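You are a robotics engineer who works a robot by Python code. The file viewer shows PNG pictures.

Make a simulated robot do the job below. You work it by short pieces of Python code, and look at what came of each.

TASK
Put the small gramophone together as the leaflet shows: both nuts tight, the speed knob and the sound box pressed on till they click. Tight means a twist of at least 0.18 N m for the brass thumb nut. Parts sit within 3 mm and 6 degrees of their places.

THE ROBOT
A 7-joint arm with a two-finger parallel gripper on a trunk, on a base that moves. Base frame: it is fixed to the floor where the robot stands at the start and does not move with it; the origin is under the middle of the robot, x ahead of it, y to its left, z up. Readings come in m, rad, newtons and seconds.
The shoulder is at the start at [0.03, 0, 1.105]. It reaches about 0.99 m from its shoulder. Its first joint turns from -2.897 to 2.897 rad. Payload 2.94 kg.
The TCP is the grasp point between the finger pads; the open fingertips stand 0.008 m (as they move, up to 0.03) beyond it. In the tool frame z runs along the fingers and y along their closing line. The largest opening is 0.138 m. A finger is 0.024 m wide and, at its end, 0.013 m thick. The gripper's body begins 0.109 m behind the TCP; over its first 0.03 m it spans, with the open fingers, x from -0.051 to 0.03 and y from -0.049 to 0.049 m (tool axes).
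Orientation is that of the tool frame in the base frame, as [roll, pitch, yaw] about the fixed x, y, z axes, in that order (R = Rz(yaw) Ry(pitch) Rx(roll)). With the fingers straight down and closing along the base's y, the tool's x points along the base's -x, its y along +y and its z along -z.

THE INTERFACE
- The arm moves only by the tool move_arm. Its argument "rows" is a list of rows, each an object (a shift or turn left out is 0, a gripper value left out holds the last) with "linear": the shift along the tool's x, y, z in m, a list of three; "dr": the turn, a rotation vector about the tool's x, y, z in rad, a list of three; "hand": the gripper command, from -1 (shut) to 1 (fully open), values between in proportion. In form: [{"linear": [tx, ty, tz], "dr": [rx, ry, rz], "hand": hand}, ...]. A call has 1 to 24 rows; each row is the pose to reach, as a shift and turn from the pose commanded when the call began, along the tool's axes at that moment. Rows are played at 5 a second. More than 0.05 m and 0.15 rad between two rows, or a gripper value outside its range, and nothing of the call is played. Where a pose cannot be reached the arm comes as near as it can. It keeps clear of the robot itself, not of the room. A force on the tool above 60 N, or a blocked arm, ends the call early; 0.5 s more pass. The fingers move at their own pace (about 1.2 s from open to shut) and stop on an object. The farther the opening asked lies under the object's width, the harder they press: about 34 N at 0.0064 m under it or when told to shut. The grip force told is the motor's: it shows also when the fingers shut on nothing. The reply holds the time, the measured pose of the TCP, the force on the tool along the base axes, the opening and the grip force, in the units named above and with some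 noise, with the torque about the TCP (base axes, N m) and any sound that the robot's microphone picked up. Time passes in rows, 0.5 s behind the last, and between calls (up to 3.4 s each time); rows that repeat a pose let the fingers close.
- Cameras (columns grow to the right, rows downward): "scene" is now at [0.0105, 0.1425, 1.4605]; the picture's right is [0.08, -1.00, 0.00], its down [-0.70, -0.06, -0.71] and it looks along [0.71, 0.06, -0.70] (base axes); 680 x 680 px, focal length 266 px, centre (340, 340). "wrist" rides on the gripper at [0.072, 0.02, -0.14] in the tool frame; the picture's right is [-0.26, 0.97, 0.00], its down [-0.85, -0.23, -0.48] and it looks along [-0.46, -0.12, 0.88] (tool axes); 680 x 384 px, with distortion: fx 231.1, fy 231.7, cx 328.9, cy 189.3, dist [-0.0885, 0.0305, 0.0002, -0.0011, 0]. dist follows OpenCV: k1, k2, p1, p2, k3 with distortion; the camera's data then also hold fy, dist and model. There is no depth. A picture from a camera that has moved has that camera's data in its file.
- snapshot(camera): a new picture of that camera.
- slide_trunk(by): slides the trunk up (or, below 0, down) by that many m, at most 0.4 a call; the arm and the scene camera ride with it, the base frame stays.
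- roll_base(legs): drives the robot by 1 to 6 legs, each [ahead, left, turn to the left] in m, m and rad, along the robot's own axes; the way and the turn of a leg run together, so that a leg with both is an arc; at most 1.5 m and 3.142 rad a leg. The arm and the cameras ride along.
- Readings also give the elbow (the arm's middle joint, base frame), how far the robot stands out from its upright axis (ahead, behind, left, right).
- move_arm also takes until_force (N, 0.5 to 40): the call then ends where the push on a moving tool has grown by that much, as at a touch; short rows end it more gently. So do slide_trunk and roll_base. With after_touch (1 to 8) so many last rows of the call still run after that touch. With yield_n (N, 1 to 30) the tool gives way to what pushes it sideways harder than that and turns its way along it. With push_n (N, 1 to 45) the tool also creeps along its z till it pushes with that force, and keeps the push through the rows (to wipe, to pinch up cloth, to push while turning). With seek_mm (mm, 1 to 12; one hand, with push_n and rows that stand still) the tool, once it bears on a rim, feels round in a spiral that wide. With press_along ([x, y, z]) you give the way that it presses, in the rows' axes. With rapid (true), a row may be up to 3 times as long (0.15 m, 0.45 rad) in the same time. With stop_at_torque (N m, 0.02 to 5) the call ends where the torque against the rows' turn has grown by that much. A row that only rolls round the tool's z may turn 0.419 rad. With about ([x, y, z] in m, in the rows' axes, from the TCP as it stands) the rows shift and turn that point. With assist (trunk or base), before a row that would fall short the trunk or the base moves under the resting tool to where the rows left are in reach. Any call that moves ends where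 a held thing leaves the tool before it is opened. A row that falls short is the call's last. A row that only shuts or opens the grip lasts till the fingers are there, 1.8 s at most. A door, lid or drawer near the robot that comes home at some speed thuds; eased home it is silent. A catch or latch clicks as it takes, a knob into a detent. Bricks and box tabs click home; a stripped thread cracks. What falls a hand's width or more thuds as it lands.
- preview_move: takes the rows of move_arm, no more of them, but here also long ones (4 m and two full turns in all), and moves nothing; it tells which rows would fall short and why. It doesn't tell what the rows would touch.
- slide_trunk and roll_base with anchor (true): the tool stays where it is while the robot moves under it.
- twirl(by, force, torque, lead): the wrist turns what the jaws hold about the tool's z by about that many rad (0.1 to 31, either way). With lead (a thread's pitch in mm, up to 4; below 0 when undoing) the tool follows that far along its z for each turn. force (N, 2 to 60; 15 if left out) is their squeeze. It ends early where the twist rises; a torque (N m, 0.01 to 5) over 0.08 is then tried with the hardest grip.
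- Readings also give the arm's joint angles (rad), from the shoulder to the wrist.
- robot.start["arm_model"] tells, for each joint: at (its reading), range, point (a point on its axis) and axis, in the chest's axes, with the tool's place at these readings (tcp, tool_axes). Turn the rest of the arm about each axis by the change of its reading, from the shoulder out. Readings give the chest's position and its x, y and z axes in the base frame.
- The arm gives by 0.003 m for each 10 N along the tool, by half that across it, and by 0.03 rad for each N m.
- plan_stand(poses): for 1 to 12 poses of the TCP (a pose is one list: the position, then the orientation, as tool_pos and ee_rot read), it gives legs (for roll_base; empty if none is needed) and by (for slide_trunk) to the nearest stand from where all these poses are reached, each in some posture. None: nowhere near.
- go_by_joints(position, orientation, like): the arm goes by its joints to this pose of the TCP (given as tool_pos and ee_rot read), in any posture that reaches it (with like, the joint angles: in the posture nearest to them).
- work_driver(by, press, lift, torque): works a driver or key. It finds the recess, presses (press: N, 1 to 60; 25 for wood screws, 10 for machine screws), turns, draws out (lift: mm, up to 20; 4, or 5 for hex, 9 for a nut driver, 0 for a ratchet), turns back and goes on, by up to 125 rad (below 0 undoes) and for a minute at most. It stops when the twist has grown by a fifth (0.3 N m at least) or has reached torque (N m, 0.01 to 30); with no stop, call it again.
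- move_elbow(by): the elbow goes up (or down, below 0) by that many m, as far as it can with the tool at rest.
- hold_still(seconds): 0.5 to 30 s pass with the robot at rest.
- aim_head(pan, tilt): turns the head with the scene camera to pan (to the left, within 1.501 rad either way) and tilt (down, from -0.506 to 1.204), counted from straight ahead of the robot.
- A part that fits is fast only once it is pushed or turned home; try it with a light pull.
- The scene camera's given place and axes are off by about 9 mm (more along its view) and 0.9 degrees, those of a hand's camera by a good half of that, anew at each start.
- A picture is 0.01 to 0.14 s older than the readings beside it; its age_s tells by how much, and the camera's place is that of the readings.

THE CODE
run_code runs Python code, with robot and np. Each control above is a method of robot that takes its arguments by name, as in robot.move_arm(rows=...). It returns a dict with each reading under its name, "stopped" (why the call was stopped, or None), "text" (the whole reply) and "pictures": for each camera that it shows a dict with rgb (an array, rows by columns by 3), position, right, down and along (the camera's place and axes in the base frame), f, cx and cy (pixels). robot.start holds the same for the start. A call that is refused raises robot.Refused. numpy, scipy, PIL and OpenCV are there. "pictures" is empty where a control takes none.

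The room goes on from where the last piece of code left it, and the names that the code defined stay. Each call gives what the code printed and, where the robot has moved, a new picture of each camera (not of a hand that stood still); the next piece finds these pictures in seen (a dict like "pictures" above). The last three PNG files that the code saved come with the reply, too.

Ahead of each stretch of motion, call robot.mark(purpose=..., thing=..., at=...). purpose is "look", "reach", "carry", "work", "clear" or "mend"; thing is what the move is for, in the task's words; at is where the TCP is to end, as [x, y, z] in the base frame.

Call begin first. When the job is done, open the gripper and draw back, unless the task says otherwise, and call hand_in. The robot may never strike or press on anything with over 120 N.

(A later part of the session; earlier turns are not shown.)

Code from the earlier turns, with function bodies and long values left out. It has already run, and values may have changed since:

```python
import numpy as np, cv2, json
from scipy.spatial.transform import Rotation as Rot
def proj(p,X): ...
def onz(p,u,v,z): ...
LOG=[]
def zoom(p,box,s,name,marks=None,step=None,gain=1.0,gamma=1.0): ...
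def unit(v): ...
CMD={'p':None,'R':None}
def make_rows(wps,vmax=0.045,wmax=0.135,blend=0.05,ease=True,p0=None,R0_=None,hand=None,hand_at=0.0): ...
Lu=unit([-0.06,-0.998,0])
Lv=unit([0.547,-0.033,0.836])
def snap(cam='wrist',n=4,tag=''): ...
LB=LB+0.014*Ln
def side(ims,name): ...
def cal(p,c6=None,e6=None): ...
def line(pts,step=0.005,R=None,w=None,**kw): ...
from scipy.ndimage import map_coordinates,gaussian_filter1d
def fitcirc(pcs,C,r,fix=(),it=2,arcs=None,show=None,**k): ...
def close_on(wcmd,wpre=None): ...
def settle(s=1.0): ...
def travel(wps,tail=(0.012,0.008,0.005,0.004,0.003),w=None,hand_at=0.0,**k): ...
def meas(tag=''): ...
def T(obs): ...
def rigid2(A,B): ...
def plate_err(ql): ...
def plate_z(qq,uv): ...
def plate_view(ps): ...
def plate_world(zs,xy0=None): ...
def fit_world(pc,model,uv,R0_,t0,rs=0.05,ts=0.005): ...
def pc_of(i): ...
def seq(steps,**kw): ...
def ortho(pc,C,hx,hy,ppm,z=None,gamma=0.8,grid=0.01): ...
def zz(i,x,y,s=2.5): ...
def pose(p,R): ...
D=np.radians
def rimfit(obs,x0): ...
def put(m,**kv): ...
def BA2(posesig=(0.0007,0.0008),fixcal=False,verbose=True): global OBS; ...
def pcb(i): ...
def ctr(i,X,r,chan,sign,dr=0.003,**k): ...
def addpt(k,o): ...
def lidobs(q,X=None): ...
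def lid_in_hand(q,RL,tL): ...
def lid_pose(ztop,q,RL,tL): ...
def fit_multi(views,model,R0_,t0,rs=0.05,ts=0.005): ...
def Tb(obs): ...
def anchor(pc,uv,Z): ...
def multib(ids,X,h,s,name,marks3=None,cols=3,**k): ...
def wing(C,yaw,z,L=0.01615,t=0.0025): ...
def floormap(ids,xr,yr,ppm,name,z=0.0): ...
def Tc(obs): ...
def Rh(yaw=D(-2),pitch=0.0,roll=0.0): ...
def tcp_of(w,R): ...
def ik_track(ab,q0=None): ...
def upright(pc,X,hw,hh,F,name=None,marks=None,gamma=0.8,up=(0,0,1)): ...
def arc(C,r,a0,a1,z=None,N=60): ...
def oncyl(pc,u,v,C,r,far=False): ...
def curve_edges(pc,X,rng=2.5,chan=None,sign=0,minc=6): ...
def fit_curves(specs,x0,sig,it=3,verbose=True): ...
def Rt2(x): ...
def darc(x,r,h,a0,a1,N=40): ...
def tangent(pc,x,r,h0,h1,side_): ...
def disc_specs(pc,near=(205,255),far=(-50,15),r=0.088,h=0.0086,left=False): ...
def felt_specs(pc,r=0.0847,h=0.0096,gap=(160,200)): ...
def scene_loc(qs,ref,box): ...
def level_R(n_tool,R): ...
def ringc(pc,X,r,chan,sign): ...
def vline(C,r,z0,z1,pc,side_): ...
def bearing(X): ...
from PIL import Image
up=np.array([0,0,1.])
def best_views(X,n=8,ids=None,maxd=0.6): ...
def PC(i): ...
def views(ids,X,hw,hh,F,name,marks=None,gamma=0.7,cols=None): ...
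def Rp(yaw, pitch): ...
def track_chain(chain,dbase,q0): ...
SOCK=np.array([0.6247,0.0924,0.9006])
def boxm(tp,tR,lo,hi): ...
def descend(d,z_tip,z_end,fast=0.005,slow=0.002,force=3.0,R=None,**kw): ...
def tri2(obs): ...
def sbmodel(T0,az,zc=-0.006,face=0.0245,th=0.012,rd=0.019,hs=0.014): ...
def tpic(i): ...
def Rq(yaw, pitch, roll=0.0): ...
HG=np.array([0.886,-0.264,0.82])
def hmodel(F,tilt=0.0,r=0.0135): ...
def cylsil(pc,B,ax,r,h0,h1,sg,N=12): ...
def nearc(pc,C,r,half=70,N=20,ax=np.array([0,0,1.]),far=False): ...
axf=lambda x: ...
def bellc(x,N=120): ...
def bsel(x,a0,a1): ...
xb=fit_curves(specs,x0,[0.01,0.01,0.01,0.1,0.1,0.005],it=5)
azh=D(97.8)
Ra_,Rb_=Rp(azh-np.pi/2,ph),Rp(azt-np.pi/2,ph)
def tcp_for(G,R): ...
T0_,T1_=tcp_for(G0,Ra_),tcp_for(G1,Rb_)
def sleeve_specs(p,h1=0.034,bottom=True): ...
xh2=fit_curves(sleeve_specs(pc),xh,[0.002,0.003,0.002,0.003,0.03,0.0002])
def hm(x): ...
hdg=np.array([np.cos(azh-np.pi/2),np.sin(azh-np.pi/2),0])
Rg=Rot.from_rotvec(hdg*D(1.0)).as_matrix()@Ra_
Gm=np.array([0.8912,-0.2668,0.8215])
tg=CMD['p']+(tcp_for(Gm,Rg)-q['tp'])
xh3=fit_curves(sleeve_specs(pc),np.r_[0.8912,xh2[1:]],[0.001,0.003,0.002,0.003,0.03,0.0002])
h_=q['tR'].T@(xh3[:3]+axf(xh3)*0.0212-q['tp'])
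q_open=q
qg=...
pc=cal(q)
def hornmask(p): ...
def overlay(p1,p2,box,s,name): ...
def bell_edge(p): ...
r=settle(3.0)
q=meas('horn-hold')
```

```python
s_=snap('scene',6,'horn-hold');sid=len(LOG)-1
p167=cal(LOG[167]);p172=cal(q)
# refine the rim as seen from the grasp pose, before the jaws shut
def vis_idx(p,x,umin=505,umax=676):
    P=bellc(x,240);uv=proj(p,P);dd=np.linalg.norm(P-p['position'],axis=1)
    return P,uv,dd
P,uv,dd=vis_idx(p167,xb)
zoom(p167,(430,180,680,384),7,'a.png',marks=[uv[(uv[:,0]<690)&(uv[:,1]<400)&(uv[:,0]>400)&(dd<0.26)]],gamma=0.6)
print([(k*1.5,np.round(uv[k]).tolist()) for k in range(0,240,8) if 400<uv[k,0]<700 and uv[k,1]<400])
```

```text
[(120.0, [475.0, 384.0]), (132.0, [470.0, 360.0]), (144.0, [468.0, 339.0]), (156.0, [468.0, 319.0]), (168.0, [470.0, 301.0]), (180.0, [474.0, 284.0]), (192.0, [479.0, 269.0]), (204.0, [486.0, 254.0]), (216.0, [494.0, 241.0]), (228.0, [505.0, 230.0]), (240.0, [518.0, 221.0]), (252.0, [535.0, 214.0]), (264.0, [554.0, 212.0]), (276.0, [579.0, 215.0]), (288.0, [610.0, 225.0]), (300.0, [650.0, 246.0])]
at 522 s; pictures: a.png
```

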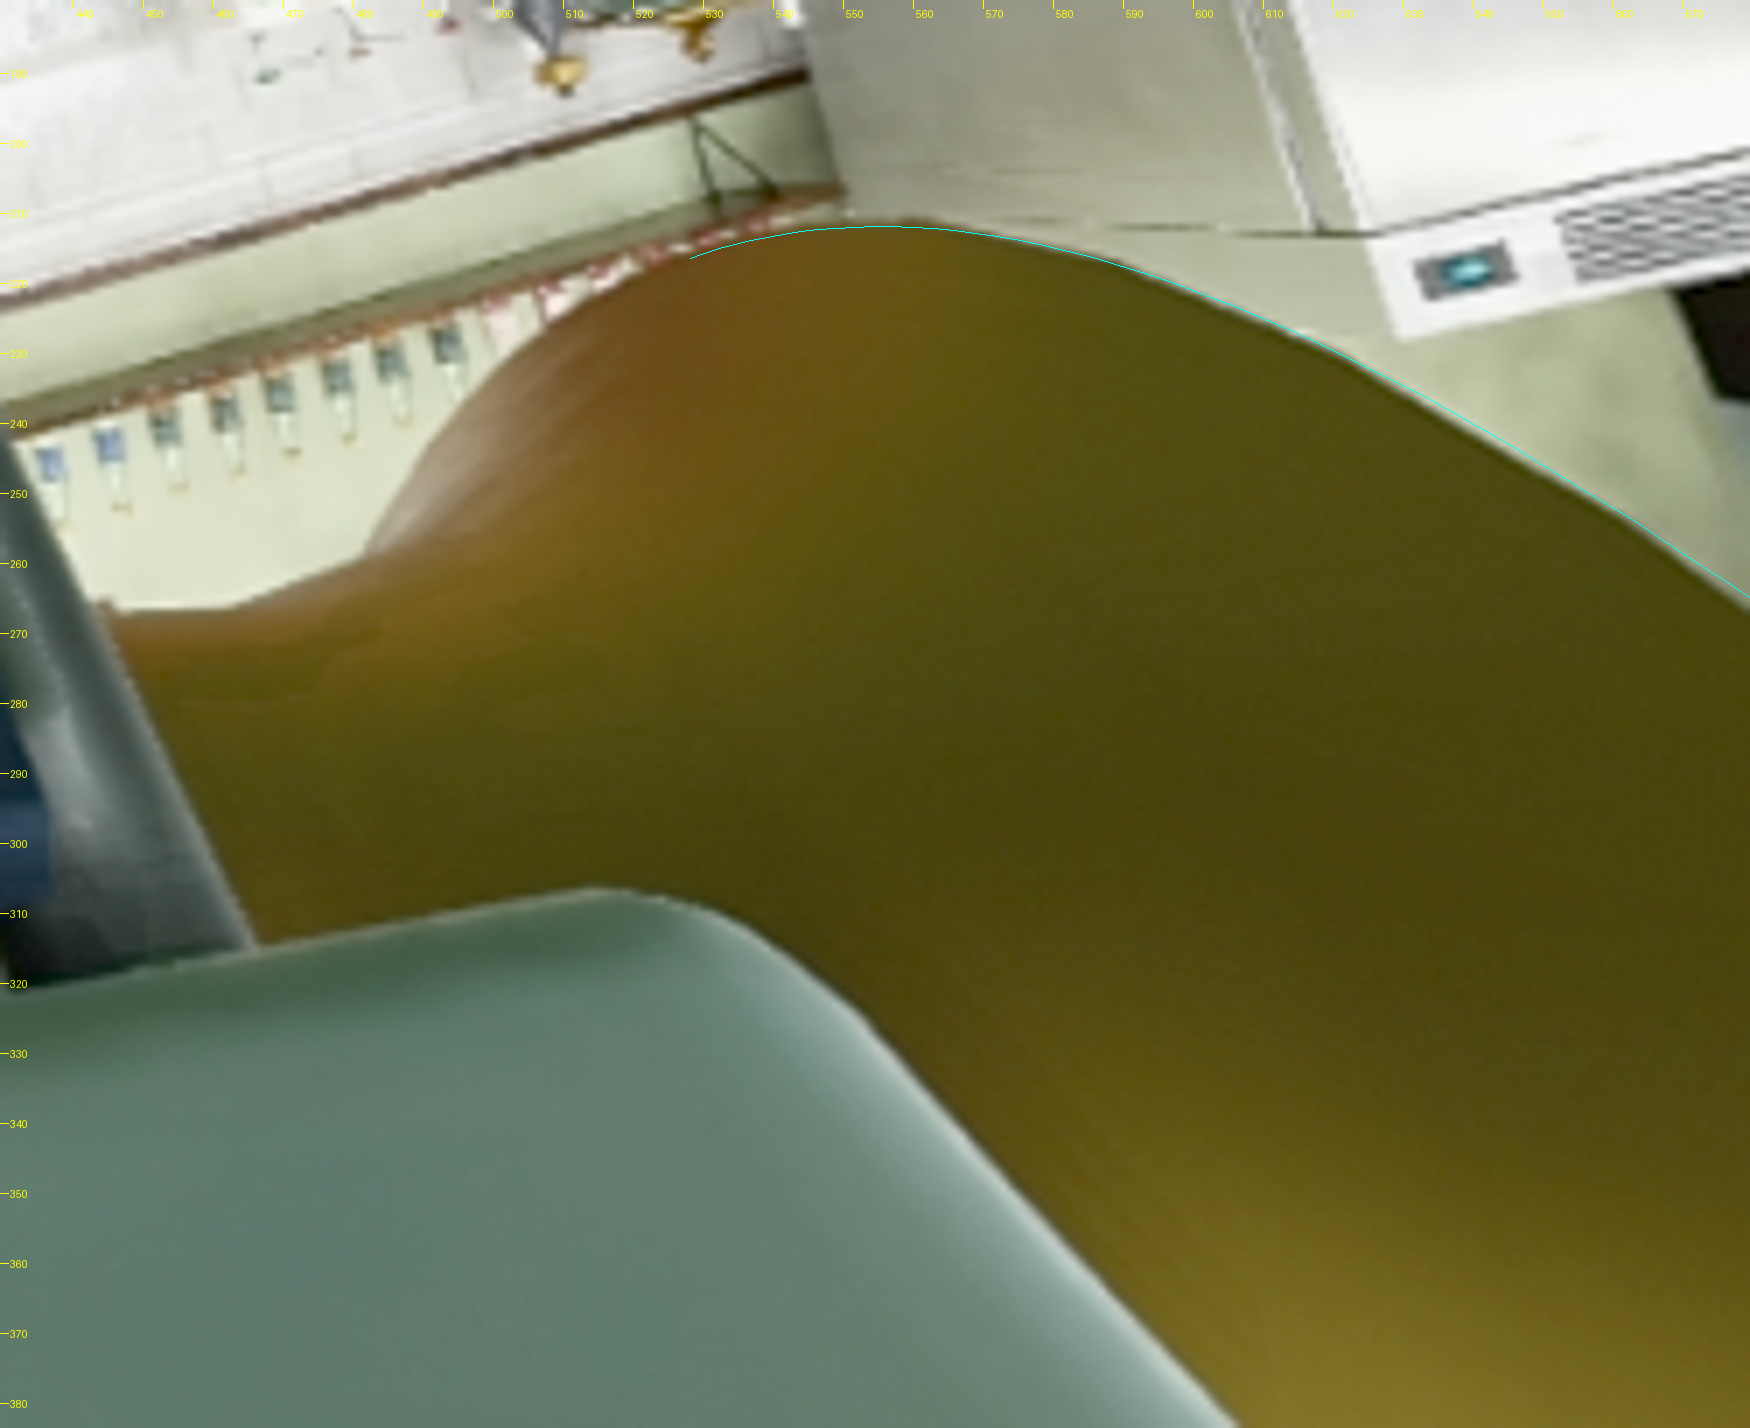

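```python
HB0=np.array([0.8909,-0.2669,0.8003]);HG0=HB0+[0,0.0003,0.0213]
def hpose(x,P,G): return (P-HG0)@Rot.from_rotvec(x[:3]).as_matrix().T+G+x[3:6]
def fit_horn(pw,ps,G,R0_=np.eye(3),x0=None):
    f=lambda x,P:((P-HG0)@R0_.T)@Rot.from_rotvec(x[:3]).as_matrix().T+G+x[3:6]
    specs=[(pw,lambda x:f(x,bellc(xb,240)[136:205]),{'rng':7.0},0.7)]
    if ps is not None: specs.append((ps,lambda x:f(x,bsel(xb,80,290)),{'rng':2.5},0.5))
    x=fit_curves(specs,np.zeros(6) if x0 is None else x0,[0.05,0.05,0.05,0.0004,0.0004,0.0004],it=6)
    return x
xr0=fit_horn(p167,cal(LOG[165]),HG0)
hG=LOG[167]['tR'].T@(HG0-LOG[167]['tp'])
Gnow=q['tp']+q['tR']@hG
xr1=fit_horn(p172,cal(LOG[sid]),Gnow,x0=np.array([0.025,0,0,0,0,0]))
print('deg',np.degrees(xr0[:3]),np.degrees(xr1[:3]),'delta',np.degrees(xr1[:3]-xr0[:3]))
xh4=fit_curves(sleeve_specs(p172,0.012),np.r_[Gnow-[0,0,0.0213],0,0,0.0142],[0.001,0.003,0.002,0.003,0.003,0.0002])
print(Gnow,hG)
```

```text
fit [-0.0015  0.0019 -0.0091  0.     -0.0002 -0.0003] +- [2.54 6.91 6.51 0.4  0.35 0.4 ] [(67, -0.03, 0.68), (70, 0.12, 0.65)]
fit [ 0.0238  0.0008 -0.0188 -0.      0.0001  0.0001] +- [2.24 6.8  6.38 0.4  0.32 0.34] [(69, -0.01, 0.22), (70, 0.11, 0.93)]
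deg [-0.0842  0.1115 -0.5197] [ 1.3618  0.0467 -1.0798] delta [ 1.446  -0.0648 -0.5601]
fit [ 0.8909 -0.2659  0.8179 -0.0003 -0.0009  0.0144] +- [1.   0.09 0.22 3.02 3.09 0.11] [(12, -0.08, 0.56), (9, 0.13, 0.29), (20, -0.06, 0.44)]
[ 0.8912 -0.2664  0.839 ] [ 0.0006 -0.0001  0.0171]
at 522 s; pictures: none, as the robot has not moved
```

```python
hB=q['tR'].T@(xh4[:3]-q['tp']);hAx=q['tR'].T@unit(np.array([0.0005,-0.002,1.]));print(hB,hAx)
q172=q
Rend=Rot.from_euler('z',D(15.8)).as_matrix()@q['tR']
# make the sleeve plumb
v_=Rend@hAx;Rend=Rot.from_rotvec(np.cross(v_,up)).as_matrix()@Rend
POST=np.array([0.6243,0.0917,0.978])
e=POST+[0,0,0.012]-Rend@hB;print(e)
print('leaflet right edge',LB+Lu*0.41,LB+Lu*0.41+Lv*0.33)
r=line([[0,0,0.024]],step=0.004,until_force=4)
q=meas('horn-off-peg');print('edge',bell_edge(q))
p0=CMD['p'].copy();Rmid=Rot.from_euler('z',D(6)).as_matrix()@CMD['R']
wps=[(p0+[-0.03,0.03,0.10],Rot.from_euler('z',D(2)).as_matrix()@CMD['R'],0.06),(np.array([0.75,-0.11,1.045]),Rmid,0.08),(np.r_[e[:2],e[2]+0.03],Rend,0.02),(e,Rend)]
rows,ab=make_rows(wps,vmax=0.033);print(len(rows),robot.preview_move(rows=rows)['text'])
tr=ik_track(ab)
for (p_,R_),t_ in zip(ab,tr): print(p_+R_@hB,np.round(t_,2))
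pk=views([q['id']],HG+[0.005,0,0.01],0.045,0.045,10000,'b.png',gamma=0.55)
```

```text
[0.019  0.0001 0.0275] [-0.8654  0.0145 -0.5009]
[0.6114 0.0855 1.0202]
leaflet right edge [0.7817 0.3894 0.7877] [0.9623 0.3785 1.0637]
tool_pos=[0.876, -0.269, 0.8722] | ee_rot=[3.107, 1.046, -3.037] | ft_force=[0.9, 0.4, -3.0] | torque=[-0.14, 0.01, 0.0] | gripper_width=0.0287 | grip_force=27.1 | joint angles=[0.485, 0.981, 0.384, 1.665, -0.391, -0.442, -0.101]
pic 174 at [ 0.8765 -0.2686  0.8721] | minus old cmd: pic [ 0.2  0.  -0.3] read [-0.9 -0.6  0.1] fk [-1.3 -0.4  0.3] rot [-0.3 -0.  -0.5] tilt [856.6 126.1]
edge [270.12 235.89 218.05 230.17 251.86 272.11]
19 every row is in reach
[ 0.8871 -0.2626  0.8535] [ 0.49  0.95  0.39  1.69 -0.39 -0.43 -0.1   0.  ]
[ 0.8801 -0.2555  0.8767] [ 0.5   0.89  0.41  1.73 -0.39 -0.41 -0.09  0.  ]
[ 0.871  -0.2461  0.9053] [ 0.51  0.81  0.43  1.78 -0.38 -0.39 -0.07  0.  ]
[ 0.859  -0.2321  0.9307] [ 0.51  0.74  0.44  1.83 -0.36 -0.37 -0.06  0.  ]
[ 0.8442 -0.2134  0.9513] [ 0.49  0.66  0.45  1.89 -0.34 -0.36 -0.06  0.  ]
[ 0.8275 -0.1915  0.9667] [ 0.47  0.59  0.45  1.96 -0.3  -0.37 -0.06  0.  ]
[ 0.8103 -0.1684  0.9797] [ 0.43  0.53  0.45  2.02 -0.25 -0.38 -0.06  0.  ]
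[ 0.7929 -0.145   0.9919] [ 0.39  0.46  0.45  2.07 -0.2  -0.38 -0.07  0.  ]
[ 0.7752 -0.1208  1.0018] [ 0.34  0.41  0.44  2.12 -0.14 -0.38 -0.08  0.  ]
[ 0.7571 -0.0959  1.0092] [ 0.28  0.35  0.43  2.17 -0.08 -0.39 -0.1   0.  ]
[ 0.7388 -0.0704  1.014 ] [ 0.23  0.31  0.43  2.21 -0.02 -0.4  -0.12  0.  ]
[ 0.7205 -0.0446  1.0164] [ 0.16  0.28  0.43  2.25  0.05 -0.41 -0.15  0.  ]
[ 0.7022 -0.0187  1.0171] [ 0.09  0.25  0.42  2.28  0.13 -0.42 -0.19  0.  ]
[0.6839 0.0072 1.0178] [ 0.02  0.23  0.42  2.31  0.21 -0.44 -0.23  0.  ]
[0.6656 0.0332 1.0185] [-0.05  0.21  0.42  2.33  0.31 -0.45 -0.28  0.  ]
[0.6473 0.0591 1.0191] [-0.12  0.2   0.43  2.34  0.4  -0.47 -0.34  0.  ]
[0.6291 0.0849 1.0179] [-0.19  0.2   0.44  2.35  0.49 -0.49 -0.39  0.  ]
[0.6243 0.0917 1.0005] [-0.2   0.25  0.45  2.36  0.49 -0.56 -0.39  0.  ]
[0.6243 0.0917 0.99  ] [-0.2   0.28  0.45  2.37  0.48 -0.6  -0.38  0.  ]
at 524 s; pictures: scene, wrist, b.png
```

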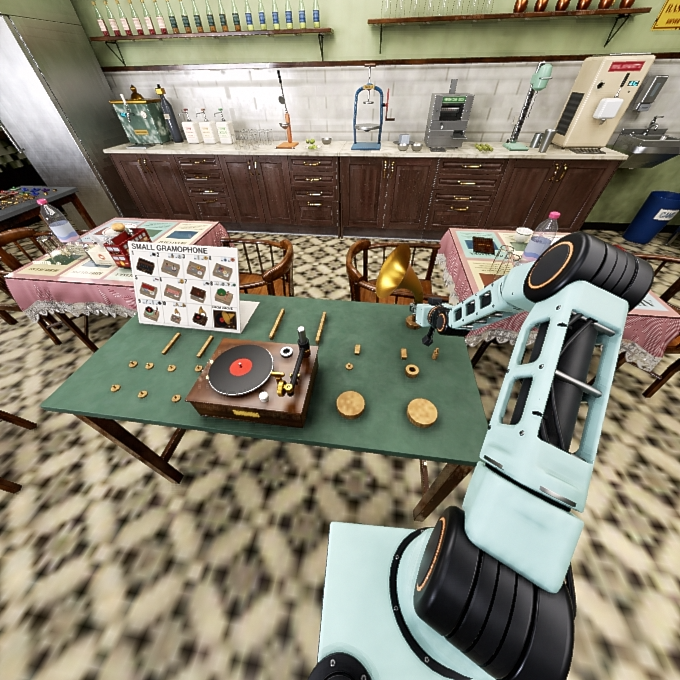

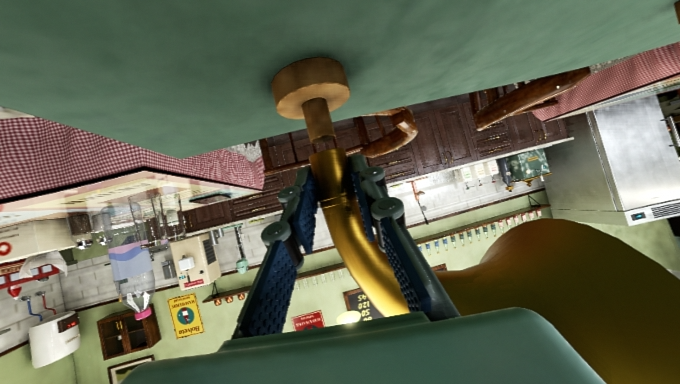

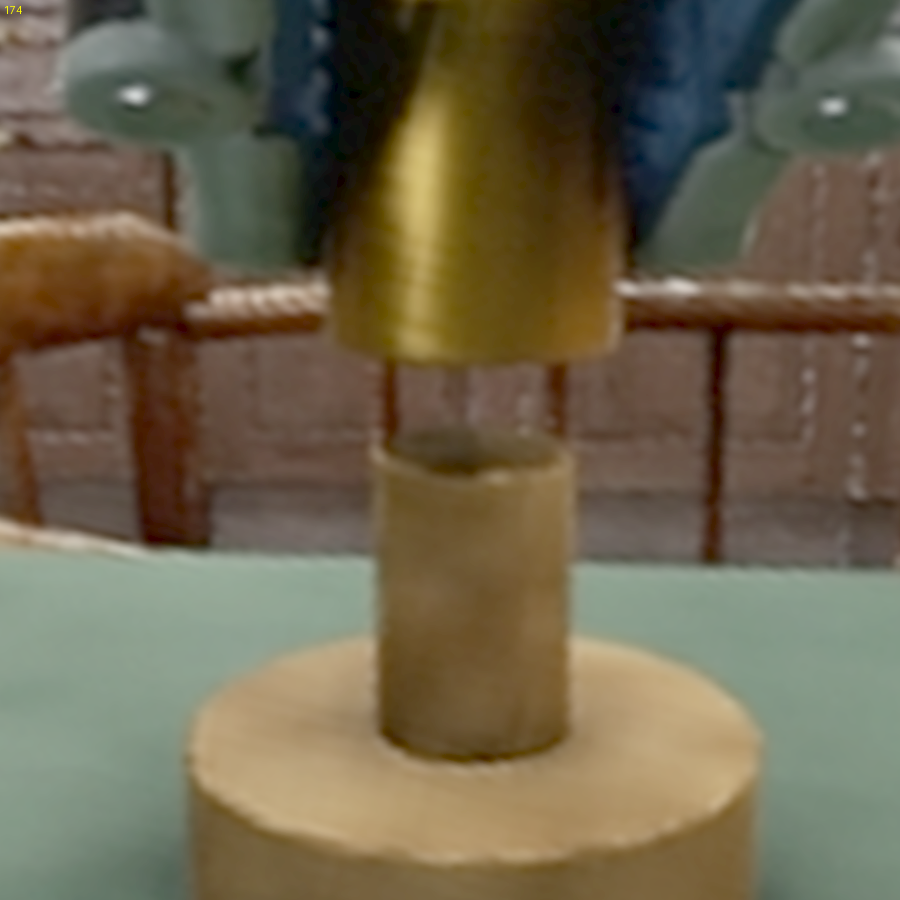

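```python
q174=q
r=travel(wps,tail=(0.005,0.004,0.003),vmax=0.032,wmax=0.1)
q=meas('horn-over-post');pc=cal(q);print(q['id'],'edge',bell_edge(q))
s_=snap('scene',6,'horn-over-post');sid=len(LOG)-1
Bq=q['tp']+q['tR']@hB;print(Bq,q['tR']@hAx)
ims=[zoom(qq,(270,60,400,230),7,None,gamma=0.55) for qq in (q174,q)]
side(ims,'a.png')
Image.fromarray(q['rgb'][::-1,::-1]).resize((1700,960),Image.LANCZOS).save('b.png')
```

```text
tool_pos=[0.6119, 0.0858, 1.0218] | ee_rot=[3.103, 1.048, -2.767] | ft_force=[0.8, -0.3, -1.2] | torque=[-0.07, -0.05, 0.0] | gripper_width=0.0287 | grip_force=27.3 | joint angles=[-0.183, 0.281, 0.475, 2.368, 0.489, -0.599, -0.386]
pic 175 at [0.612  0.0854 1.0214] | minus old cmd: pic [ 1.8 -0.3  2.2] read [0.5 0.3 1.6] fk [ 0.5 -0.4  1.8] rot [ 5.8 -1.  -4.8] tilt [792.1 352.9]
175 edge [262.21 235.77 217.86 221.75 240.75 272.08]
[0.625  0.0917 0.9913] [-0.001  -0.0058  1.    ]
at 529 s; pictures: scene, wrist, a.png, b.png
```

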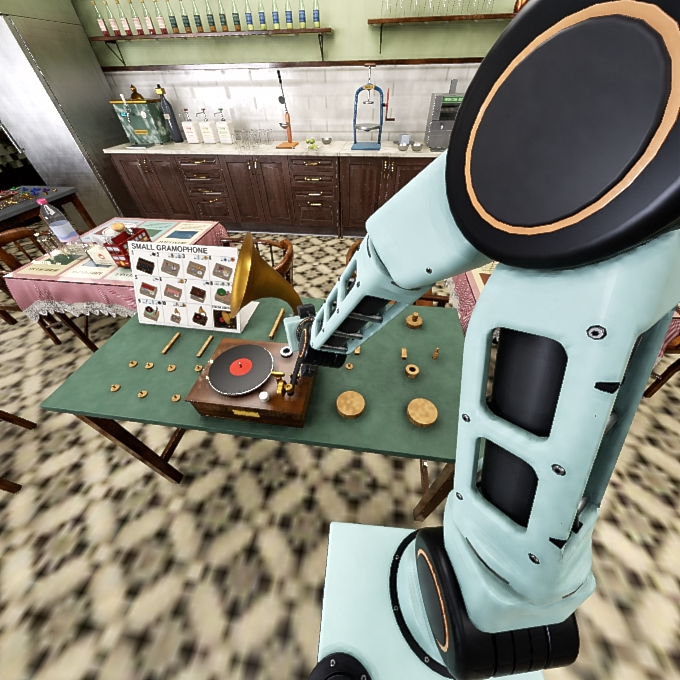

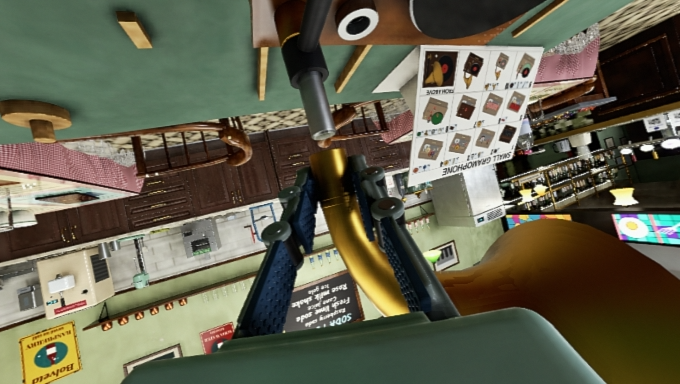

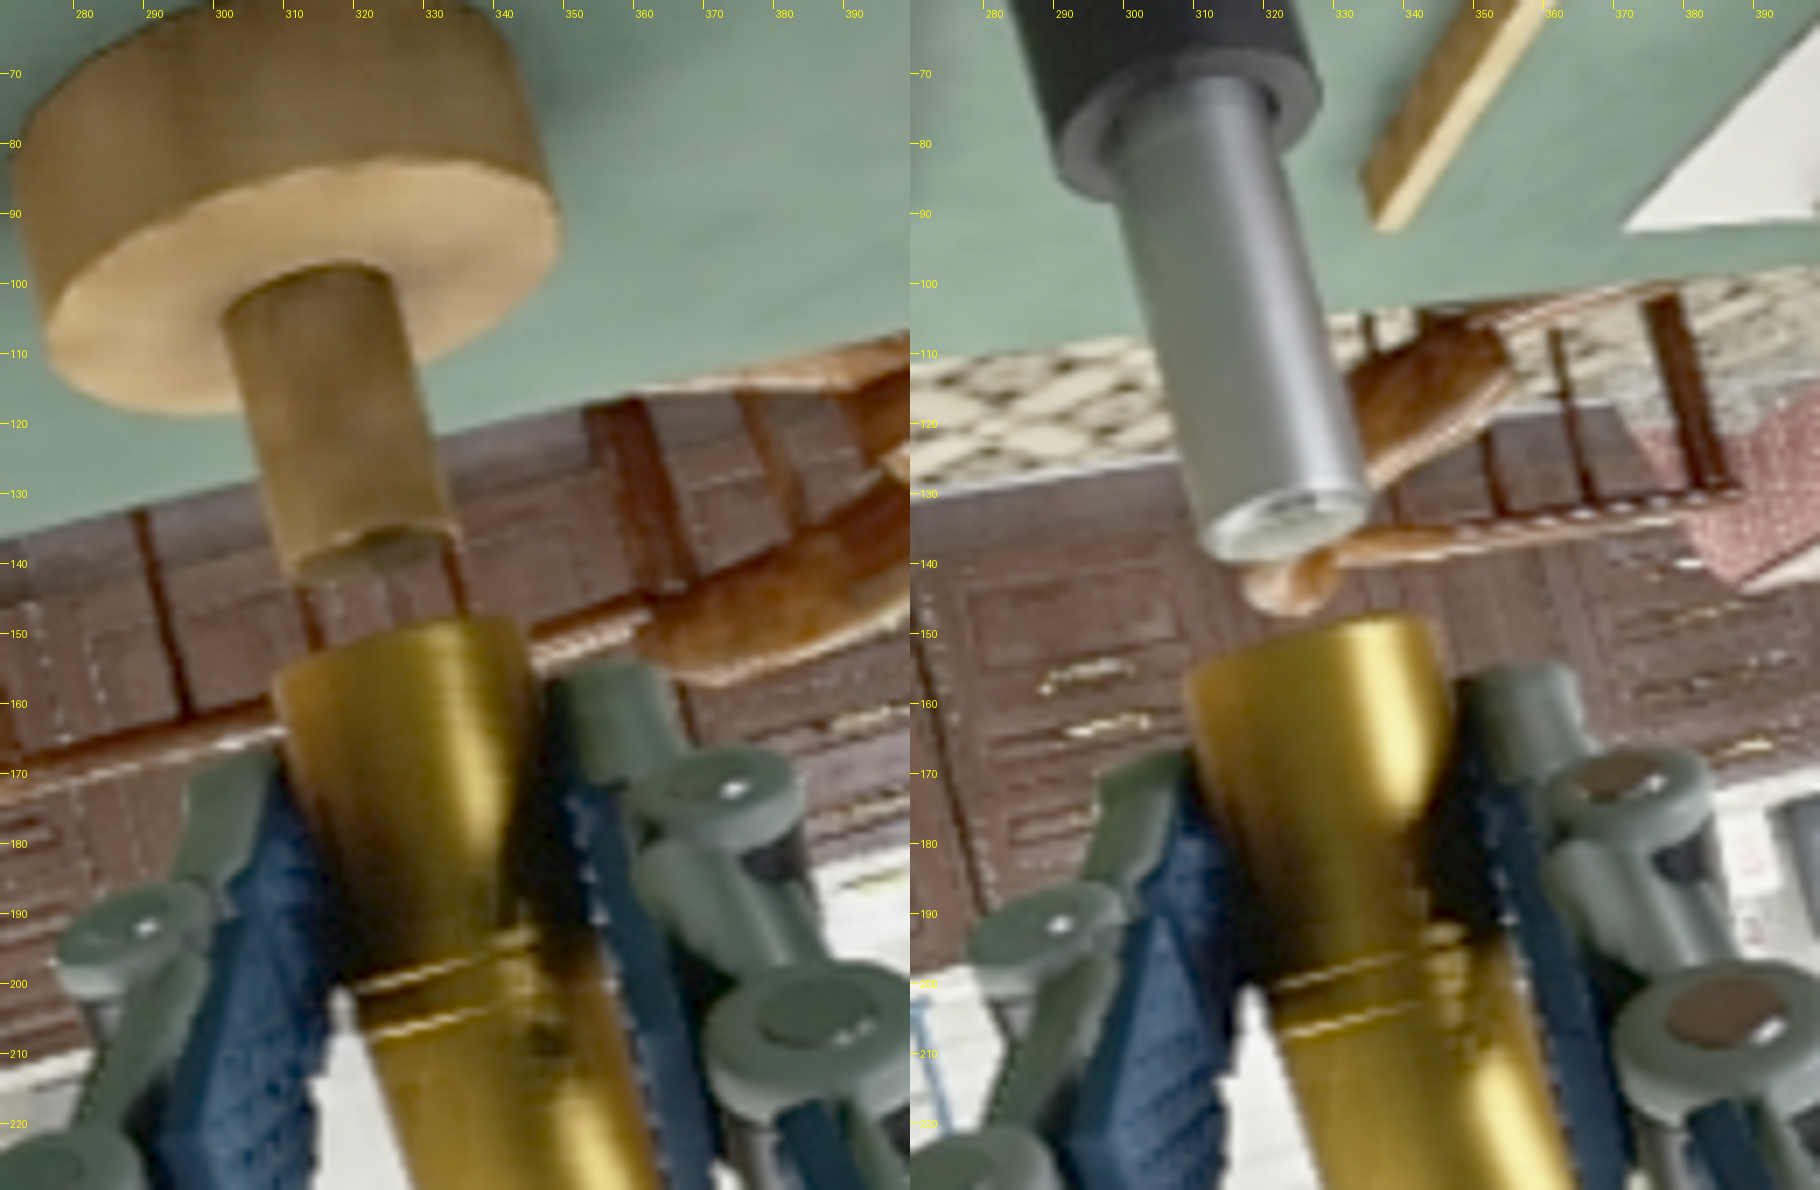

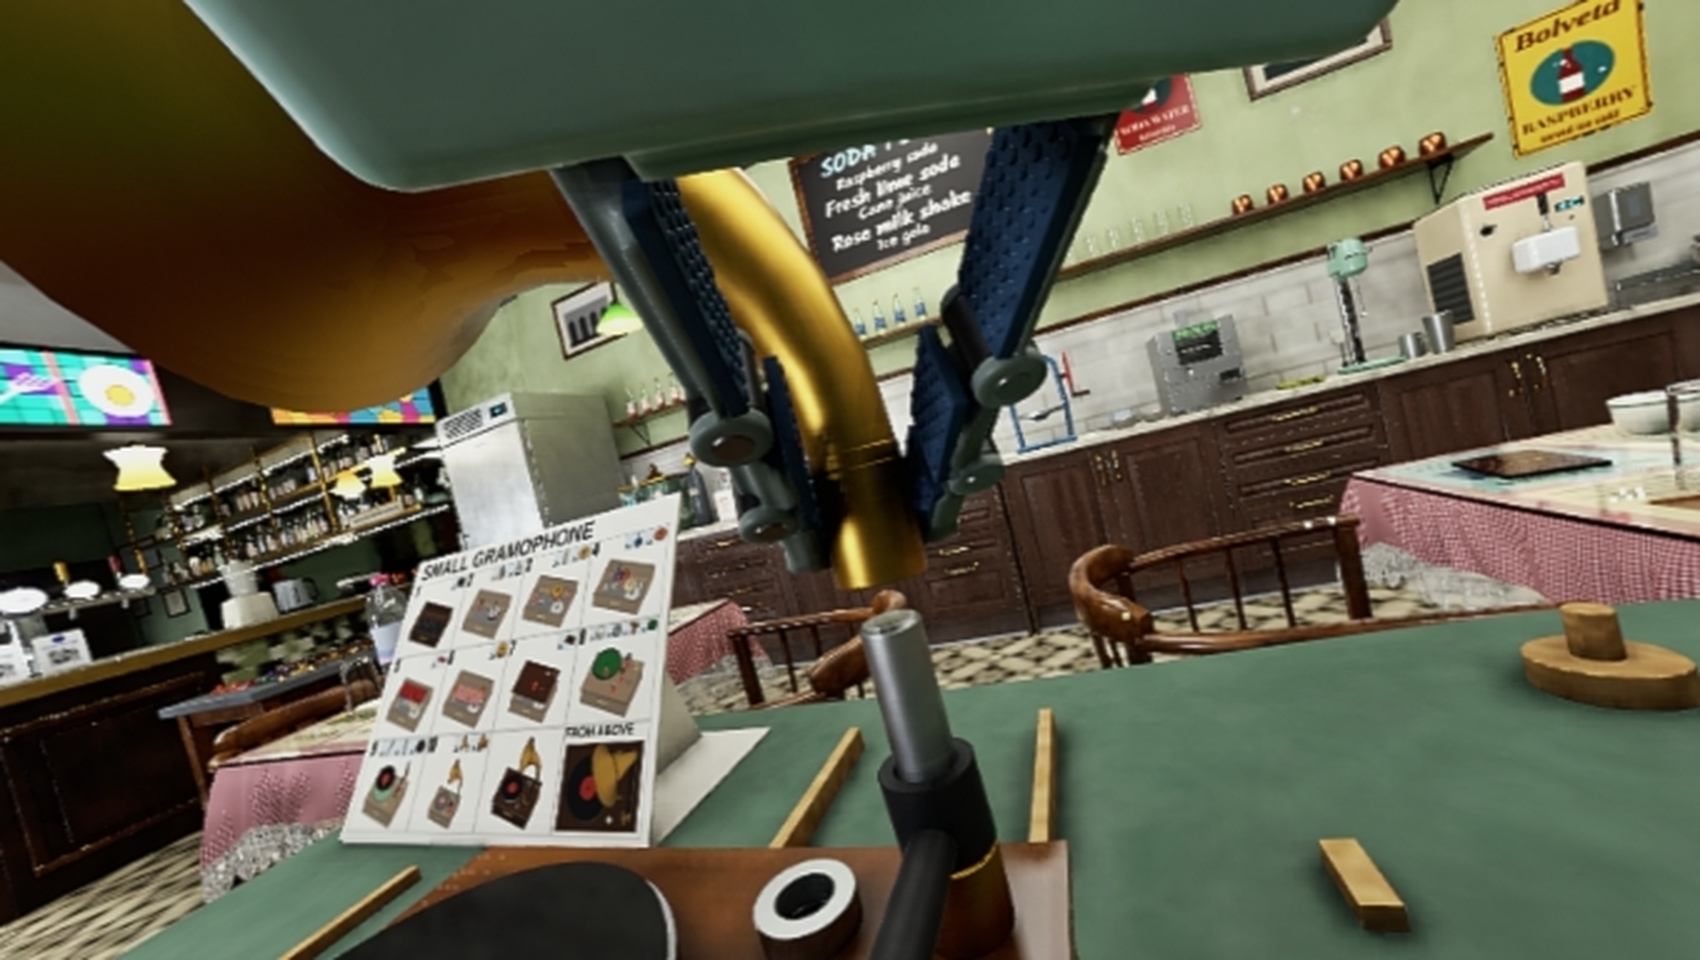

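```python
# post top in the wrist pictures taken earlier
p153=cal(LOG[153]);p158=cal(LOG[158])
a153=fitcirc([p153],POST,0.009,fix='z',chan=[1,1,1],sign=-1,dr=0.002,arcs=[[(170,350)]])
r153=fitcirc([p153],np.r_[SOCK[:2],0.9286],0.016,fix='zr',dr=0.002,arcs=[[(20,140)]],minc=4)
c153=fitcirc([p153],np.array([0.6226,0.148,0.885]),0.0182,fix='z',chan=[1,1,1],sign=-1,dr=0.003)
a158=fitcirc([p158],POST,0.009,fix='z',chan=[1,1,1],sign=-1,dr=0.003)
# differential in the scene camera
def wcen(i,X,h=5):
    p=cal(LOG[i]);uv=proj(p,X)[0];u0,v0=np.round(uv).astype(int);im=p['rgb'].astype(float).min(2)[v0-h:v0+h+1,u0-h:u0+h+1]
    w_=np.clip(im-np.percentile(im,60),0,None);yy,xx=np.mgrid[-h:h+1,-h:h+1];return np.array([u0+(w_*xx).sum()/w_.sum(),v0+(w_*yy).sum()/w_.sum()])
CUP=np.array([0.6226,0.148,0.885])
for i in (155,165,169,171,173):
    a_=wcen(i,POST);k_=wcen(i,CUP,9);print(i,a_,k_,a_-k_,onz(cal(LOG[i]),*a_,0.978))
# the present picture
specs=[(pc,lambda x:cylsil(pc,x[:3],axf(x),x[5],-0.042,-0.003,1,N=24),{},0.4),(pc,lambda x:cylsil(pc,x[:3],axf(x),x[5],-0.042,-0.003,-1,N=24),{},0.4),(pc,lambda x:nearc(pc,x[:3],0.009,60,far=True),{},0.5)]
xp2=fit_curves(specs,np.r_[POST,0,0,0.010],[0.002,0.002,0.001,0.01,0.01,0.00005])
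cnow=fitcirc([pc],CUP,0.0182,fix='z',chan=[1,1,1],sign=-1,dr=0.004)
rnow=fit_curves([(pc,lambda x:cylsil(pc,x[:3],up,0.016,-0.022,-0.002,1),{},0.4),(pc,lambda x:cylsil(pc,x[:3],up,0.016,-0.010,-0.002,-1),{},0.4),(pc,lambda x:nearc(pc,x[:3],0.016,75),{'minc':3},0.4)],np.r_[SOCK[:2],0.9286],[0.004,0.004,0.0005])
p174=cal(q174)
xpeg=fit_curves([(p174,lambda x:cylsil(p174,x[:3],up,x[3],-0.027,-0.003,1,N=24),{},0.4),(p174,lambda x:cylsil(p174,x[:3],up,x[3],-0.027,-0.003,-1,N=24),{},0.4),(p174,lambda x:nearc(p174,x[:3]-[0,0,0.030],x[3],70),{},0.4)],[0.8909,-0.2667,0.830,0.01],[0.002,0.002,0.0005,0.001])
print('peg minus sleeve',xpeg[:3]-(q174['tp']+q174['tR']@hB))
```

```text
circle [0.6242 0.0922 0.978  0.0087] n [60] mad mm 0.05
circle [0.623  0.0917 0.9286 0.016 ] n [39] mad mm 0.17
circle [0.6218 0.1474 0.885  0.0185] n [120] mad mm 0.1
circle [0.623  0.0922 0.978  0.0097] n [120] mad mm 0.5
155 [300.8168 328.2789] [286.2726 350.2588] [ 14.5442 -21.9799] [0.6225 0.0918 0.978 ]
165 [300.4892 328.3099] [286.357 350.411] [ 14.1322 -22.1011] [0.6228 0.0925 0.978 ]
169 [300.5268 328.3251] [286.3182 350.3147] [ 14.2086 -21.9896] [0.6226 0.0927 0.978 ]
171 [300.4446 328.3622] [286.3104 350.3591] [ 14.1342 -21.9968] [0.6224 0.0928 0.978 ]
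173 [300.4387 328.3542] [286.3227 350.4036] [ 14.116  -22.0494] [0.6225 0.0928 0.978 ]
fit [ 0.6257  0.0934  0.977  -0.0029  0.0036  0.01  ] +- [ 1.18  0.4   0.33 10.05  5.12  0.06] [(24, 0.04, 0.5), (24, -0.03, 0.53), (20, 0.06, 0.19)]
circle [0.6217 0.1478 0.885  0.0183] n [120] mad mm 0.12
fit [0.6257 0.0933 0.9286] +- [0.57 0.2  0.36] [(12, -0.01, 0.33), (12, -0.09, 0.17), (20, 0.02, 0.88)]
fit [ 0.8918 -0.2663  0.8301  0.01  ] +- [1.09 0.07 0.46 0.08] [(24, 0.1, 0.43), (24, 0.04, 0.42), (20, 0.01, 0.17)]
peg minus sleeve [ 0.0012 -0.0002 -0.0118]
at 529 s; pictures: none, as the robot has not moved
```

```python
tgt=np.array([0.6245,0.0932])
dR=Rot.from_rotvec([-0.005,0,0]).as_matrix();Rn=dR@CMD['R']
d=tgt-(q['tp']+dR@q['tR']@hB)[:2];print(d)
zt=CMD['p'][2]-(Bq[2]-0.9775)
r=descend(d,z_tip=zt,z_end=zt-0.010,fast=0.003,slow=0.0012,force=2.0,R=Rn)
q=meas('horn-entering');pc=cal(q);print(q['id'],'edge',bell_edge(q))
print(q['tp']+q['tR']@hB)
pk=views([175,q['id']],np.r_[SOCK[:2],0.945],0.04,0.075,7000,'a.png',gamma=0.55)
```

```text
[-0.0005  0.0016]
tool_pos=[0.6124, 0.0871, 0.9982] | ee_rot=[3.108, 1.047, -2.763] | ft_force=[-0.3, -1.5, -1.9] | torque=[-0.11, 0.01, 0.04] | gripper_width=0.0287 | grip_force=27.2 | joint angles=[-0.195, 0.356, 0.471, 2.374, 0.461, -0.675, -0.374]
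pic 177 at [0.612  0.087  0.9978] | minus old cmd: pic [ 1.  -0.3  0.1] read [0.8 0.1 0.6] fk [-0.  -0.1  0.1] rot [ 5.9  0.2 -2.5] tilt [791.3 352.1]
177 edge [264.   236.04 207.85 223.93 243.45 272.26]
[0.6249 0.0932 0.9676]
at 532 s; pictures: scene, wrist, a.png
```

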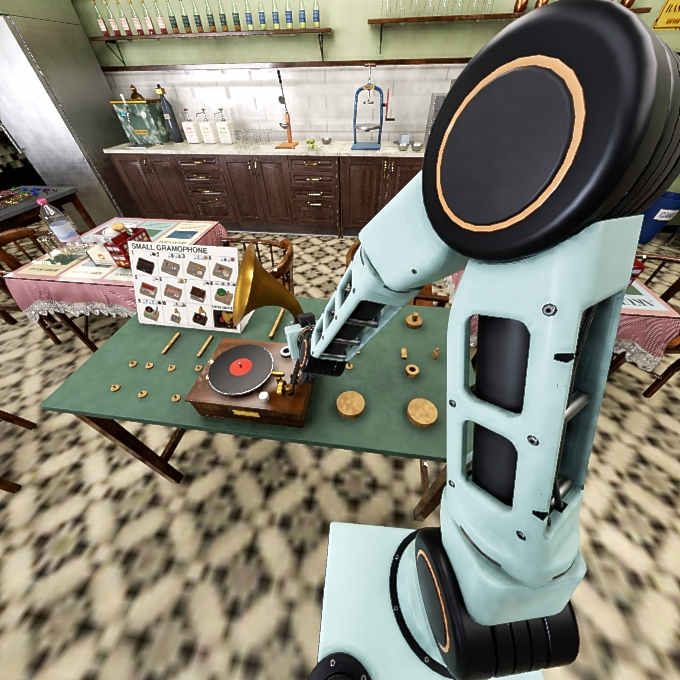

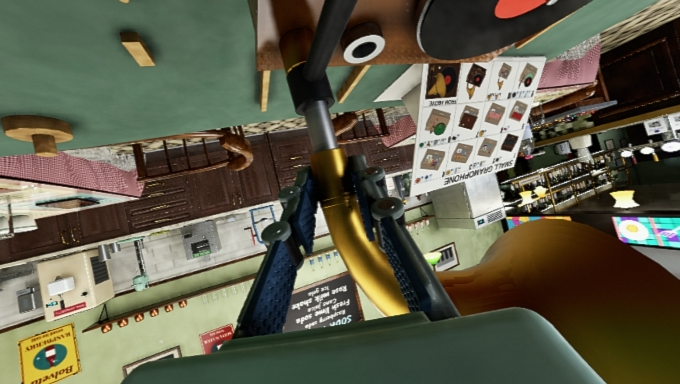

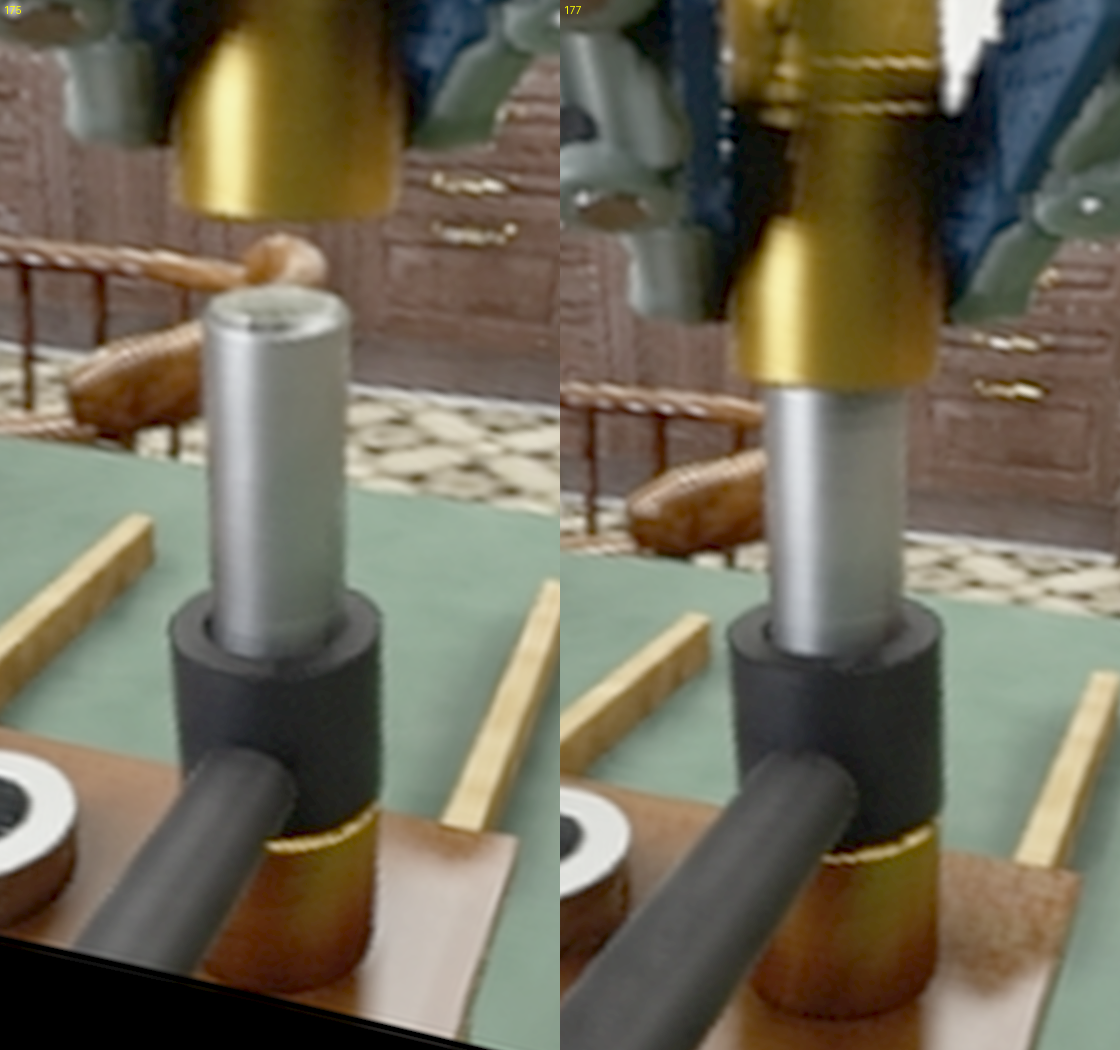

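```python
r=descend([0,0],z_tip=0.9,z_end=CMD['p'][2]-0.030,fast=0.003,slow=0.002,force=3.5)
q=meas('horn-seated');pc=cal(q);print(q['id'],'edge',bell_edge(q))
Bs=q['tp']+q['tR']@hB;print(Bs)
s_=snap('scene',6,'horn-seated');sid=len(LOG)-1
pk=views([q['id']],np.r_[SOCK[:2],0.945],0.05,0.06,8000,'a.png',gamma=0.55)
```

```text
tool_pos=[0.6113, 0.086, 0.974] | ee_rot=[3.11, 1.048, -2.762] | ft_force=[-0.2, -1.4, -0.6] | torque=[-0.08, -0.06, -0.02] | gripper_width=0.0287 | grip_force=27.1 | joint angles=[-0.204, 0.435, 0.463, 2.379, 0.426, -0.756, -0.356]
   >> stopped in row 11: the force on the tool changed by as much as was asked; the commanded pose now lies on the row's line, as far along as the tool got
pic 178 at [0.6117 0.0867 0.9739] | minus old cmd: pic [-0.   0.3  0.1] read [-0.7 -1.  -0.1] fk [-0.7 -0.4 -0.9] rot [ 4.8 -3.4 -0.4] tilt [792.6 353.4]
178 edge [265.1  234.72 208.92 224.97 244.93 272.3 ]
[0.6247 0.093  0.9438]
at 535 s; pictures: scene, wrist, a.png
```

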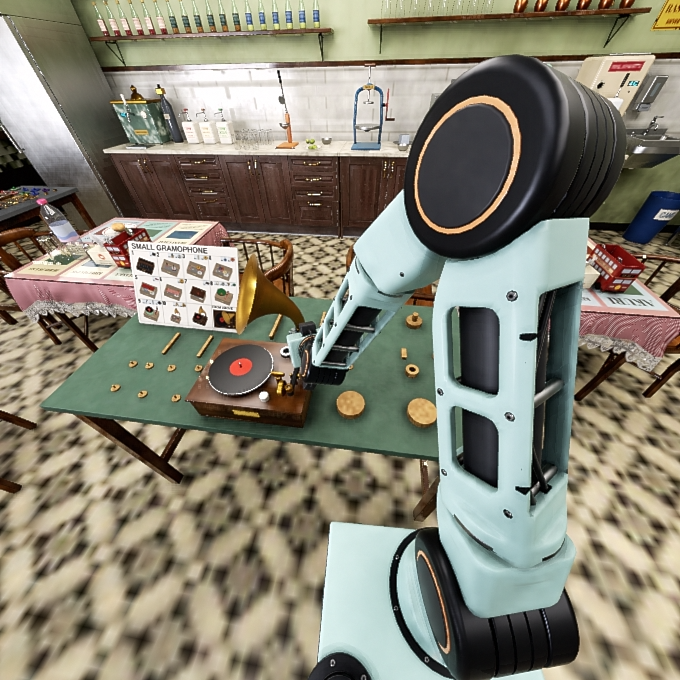

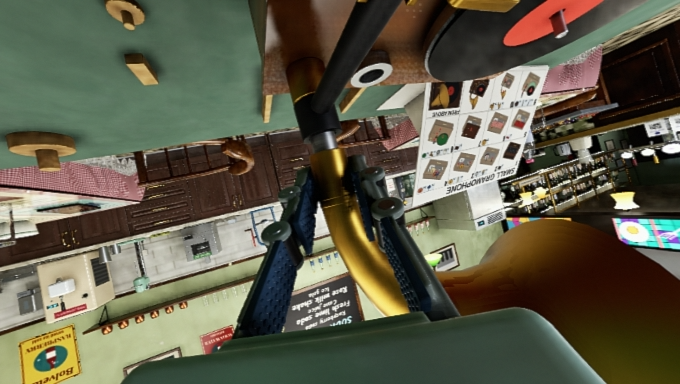

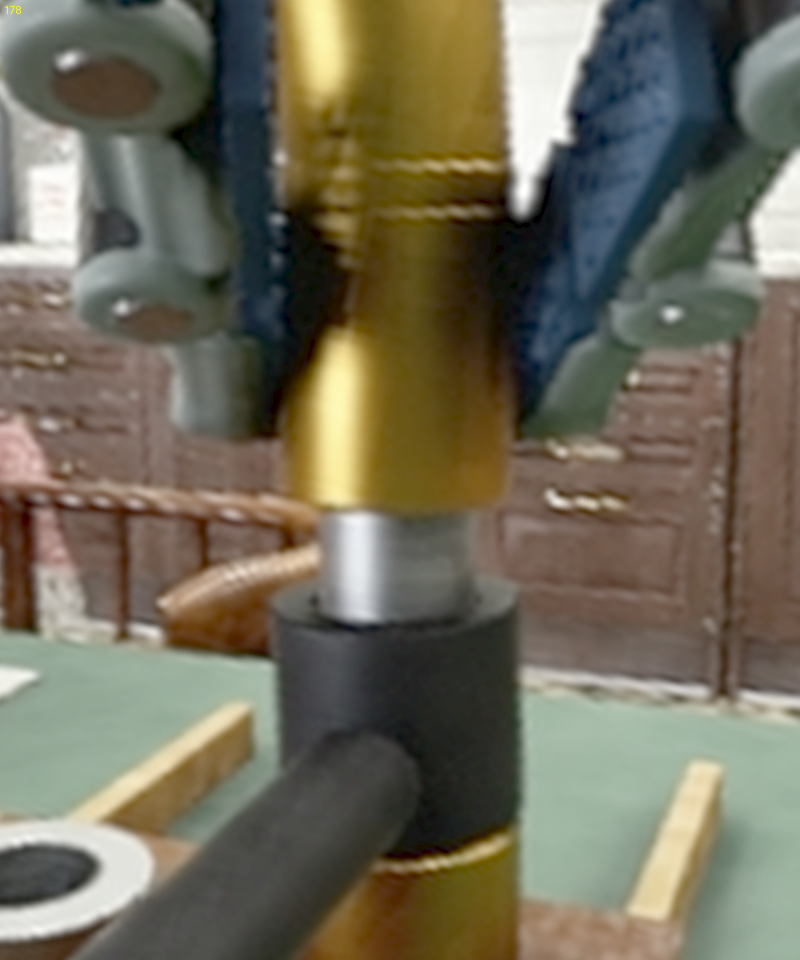

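```python
Rh0=Rot.from_rotvec(xr1[:3]-xr0[:3]).as_matrix()
Rnow=q['tR']@q172['tR'].T@Rh0
Gn=q['tp']+q['tR']@hG
bc=(xb[:3]-HG0)@Rnow.T+Gn;print('predicted bell',bc,np.degrees(np.arctan2(*(bc-Bs)[[1,0]])))
ps=cal(LOG[sid])
f=lambda x,P:((P-HG0)@Rnow.T)@Rot.from_rotvec(x[:3]).as_matrix().T+Gn+x[3:6]
xx=fit_curves([(ps,lambda x:f(x,bsel(xb,80,280)),{'rng':2.0},0.5)],np.zeros(6),[0.005,0.005,0.05,0.0005,0.0005,0.0005],it=5);print(np.degrees(xx[:3]))
rimw=f(xx,bellc(xb));bc=rimw.mean(0);print(bc,np.degrees(np.arctan2(*(bc-Bs)[[1,0]])))
pk=views([ps],np.array([0.57,0.18,1.0]),0.22,0.22,2300,'a.png',gamma=0.7,marks=[np.r_[rimw,rimw[:1]]])
```

```text
predicted bell [0.5804 0.1957 1.1142] 113.32869187704634
fit [ 0.0171  0.0084 -0.0012  0.0007 -0.0005  0.0007] +- [ 5.57 11.92  9.48  0.88  0.53  0.68] [(67, 0.06, 0.51)]
[ 0.9825  0.4819 -0.0706]
[0.5824 0.1927 1.117 ] 112.95674053226675
at 535 s; pictures: a.png
```

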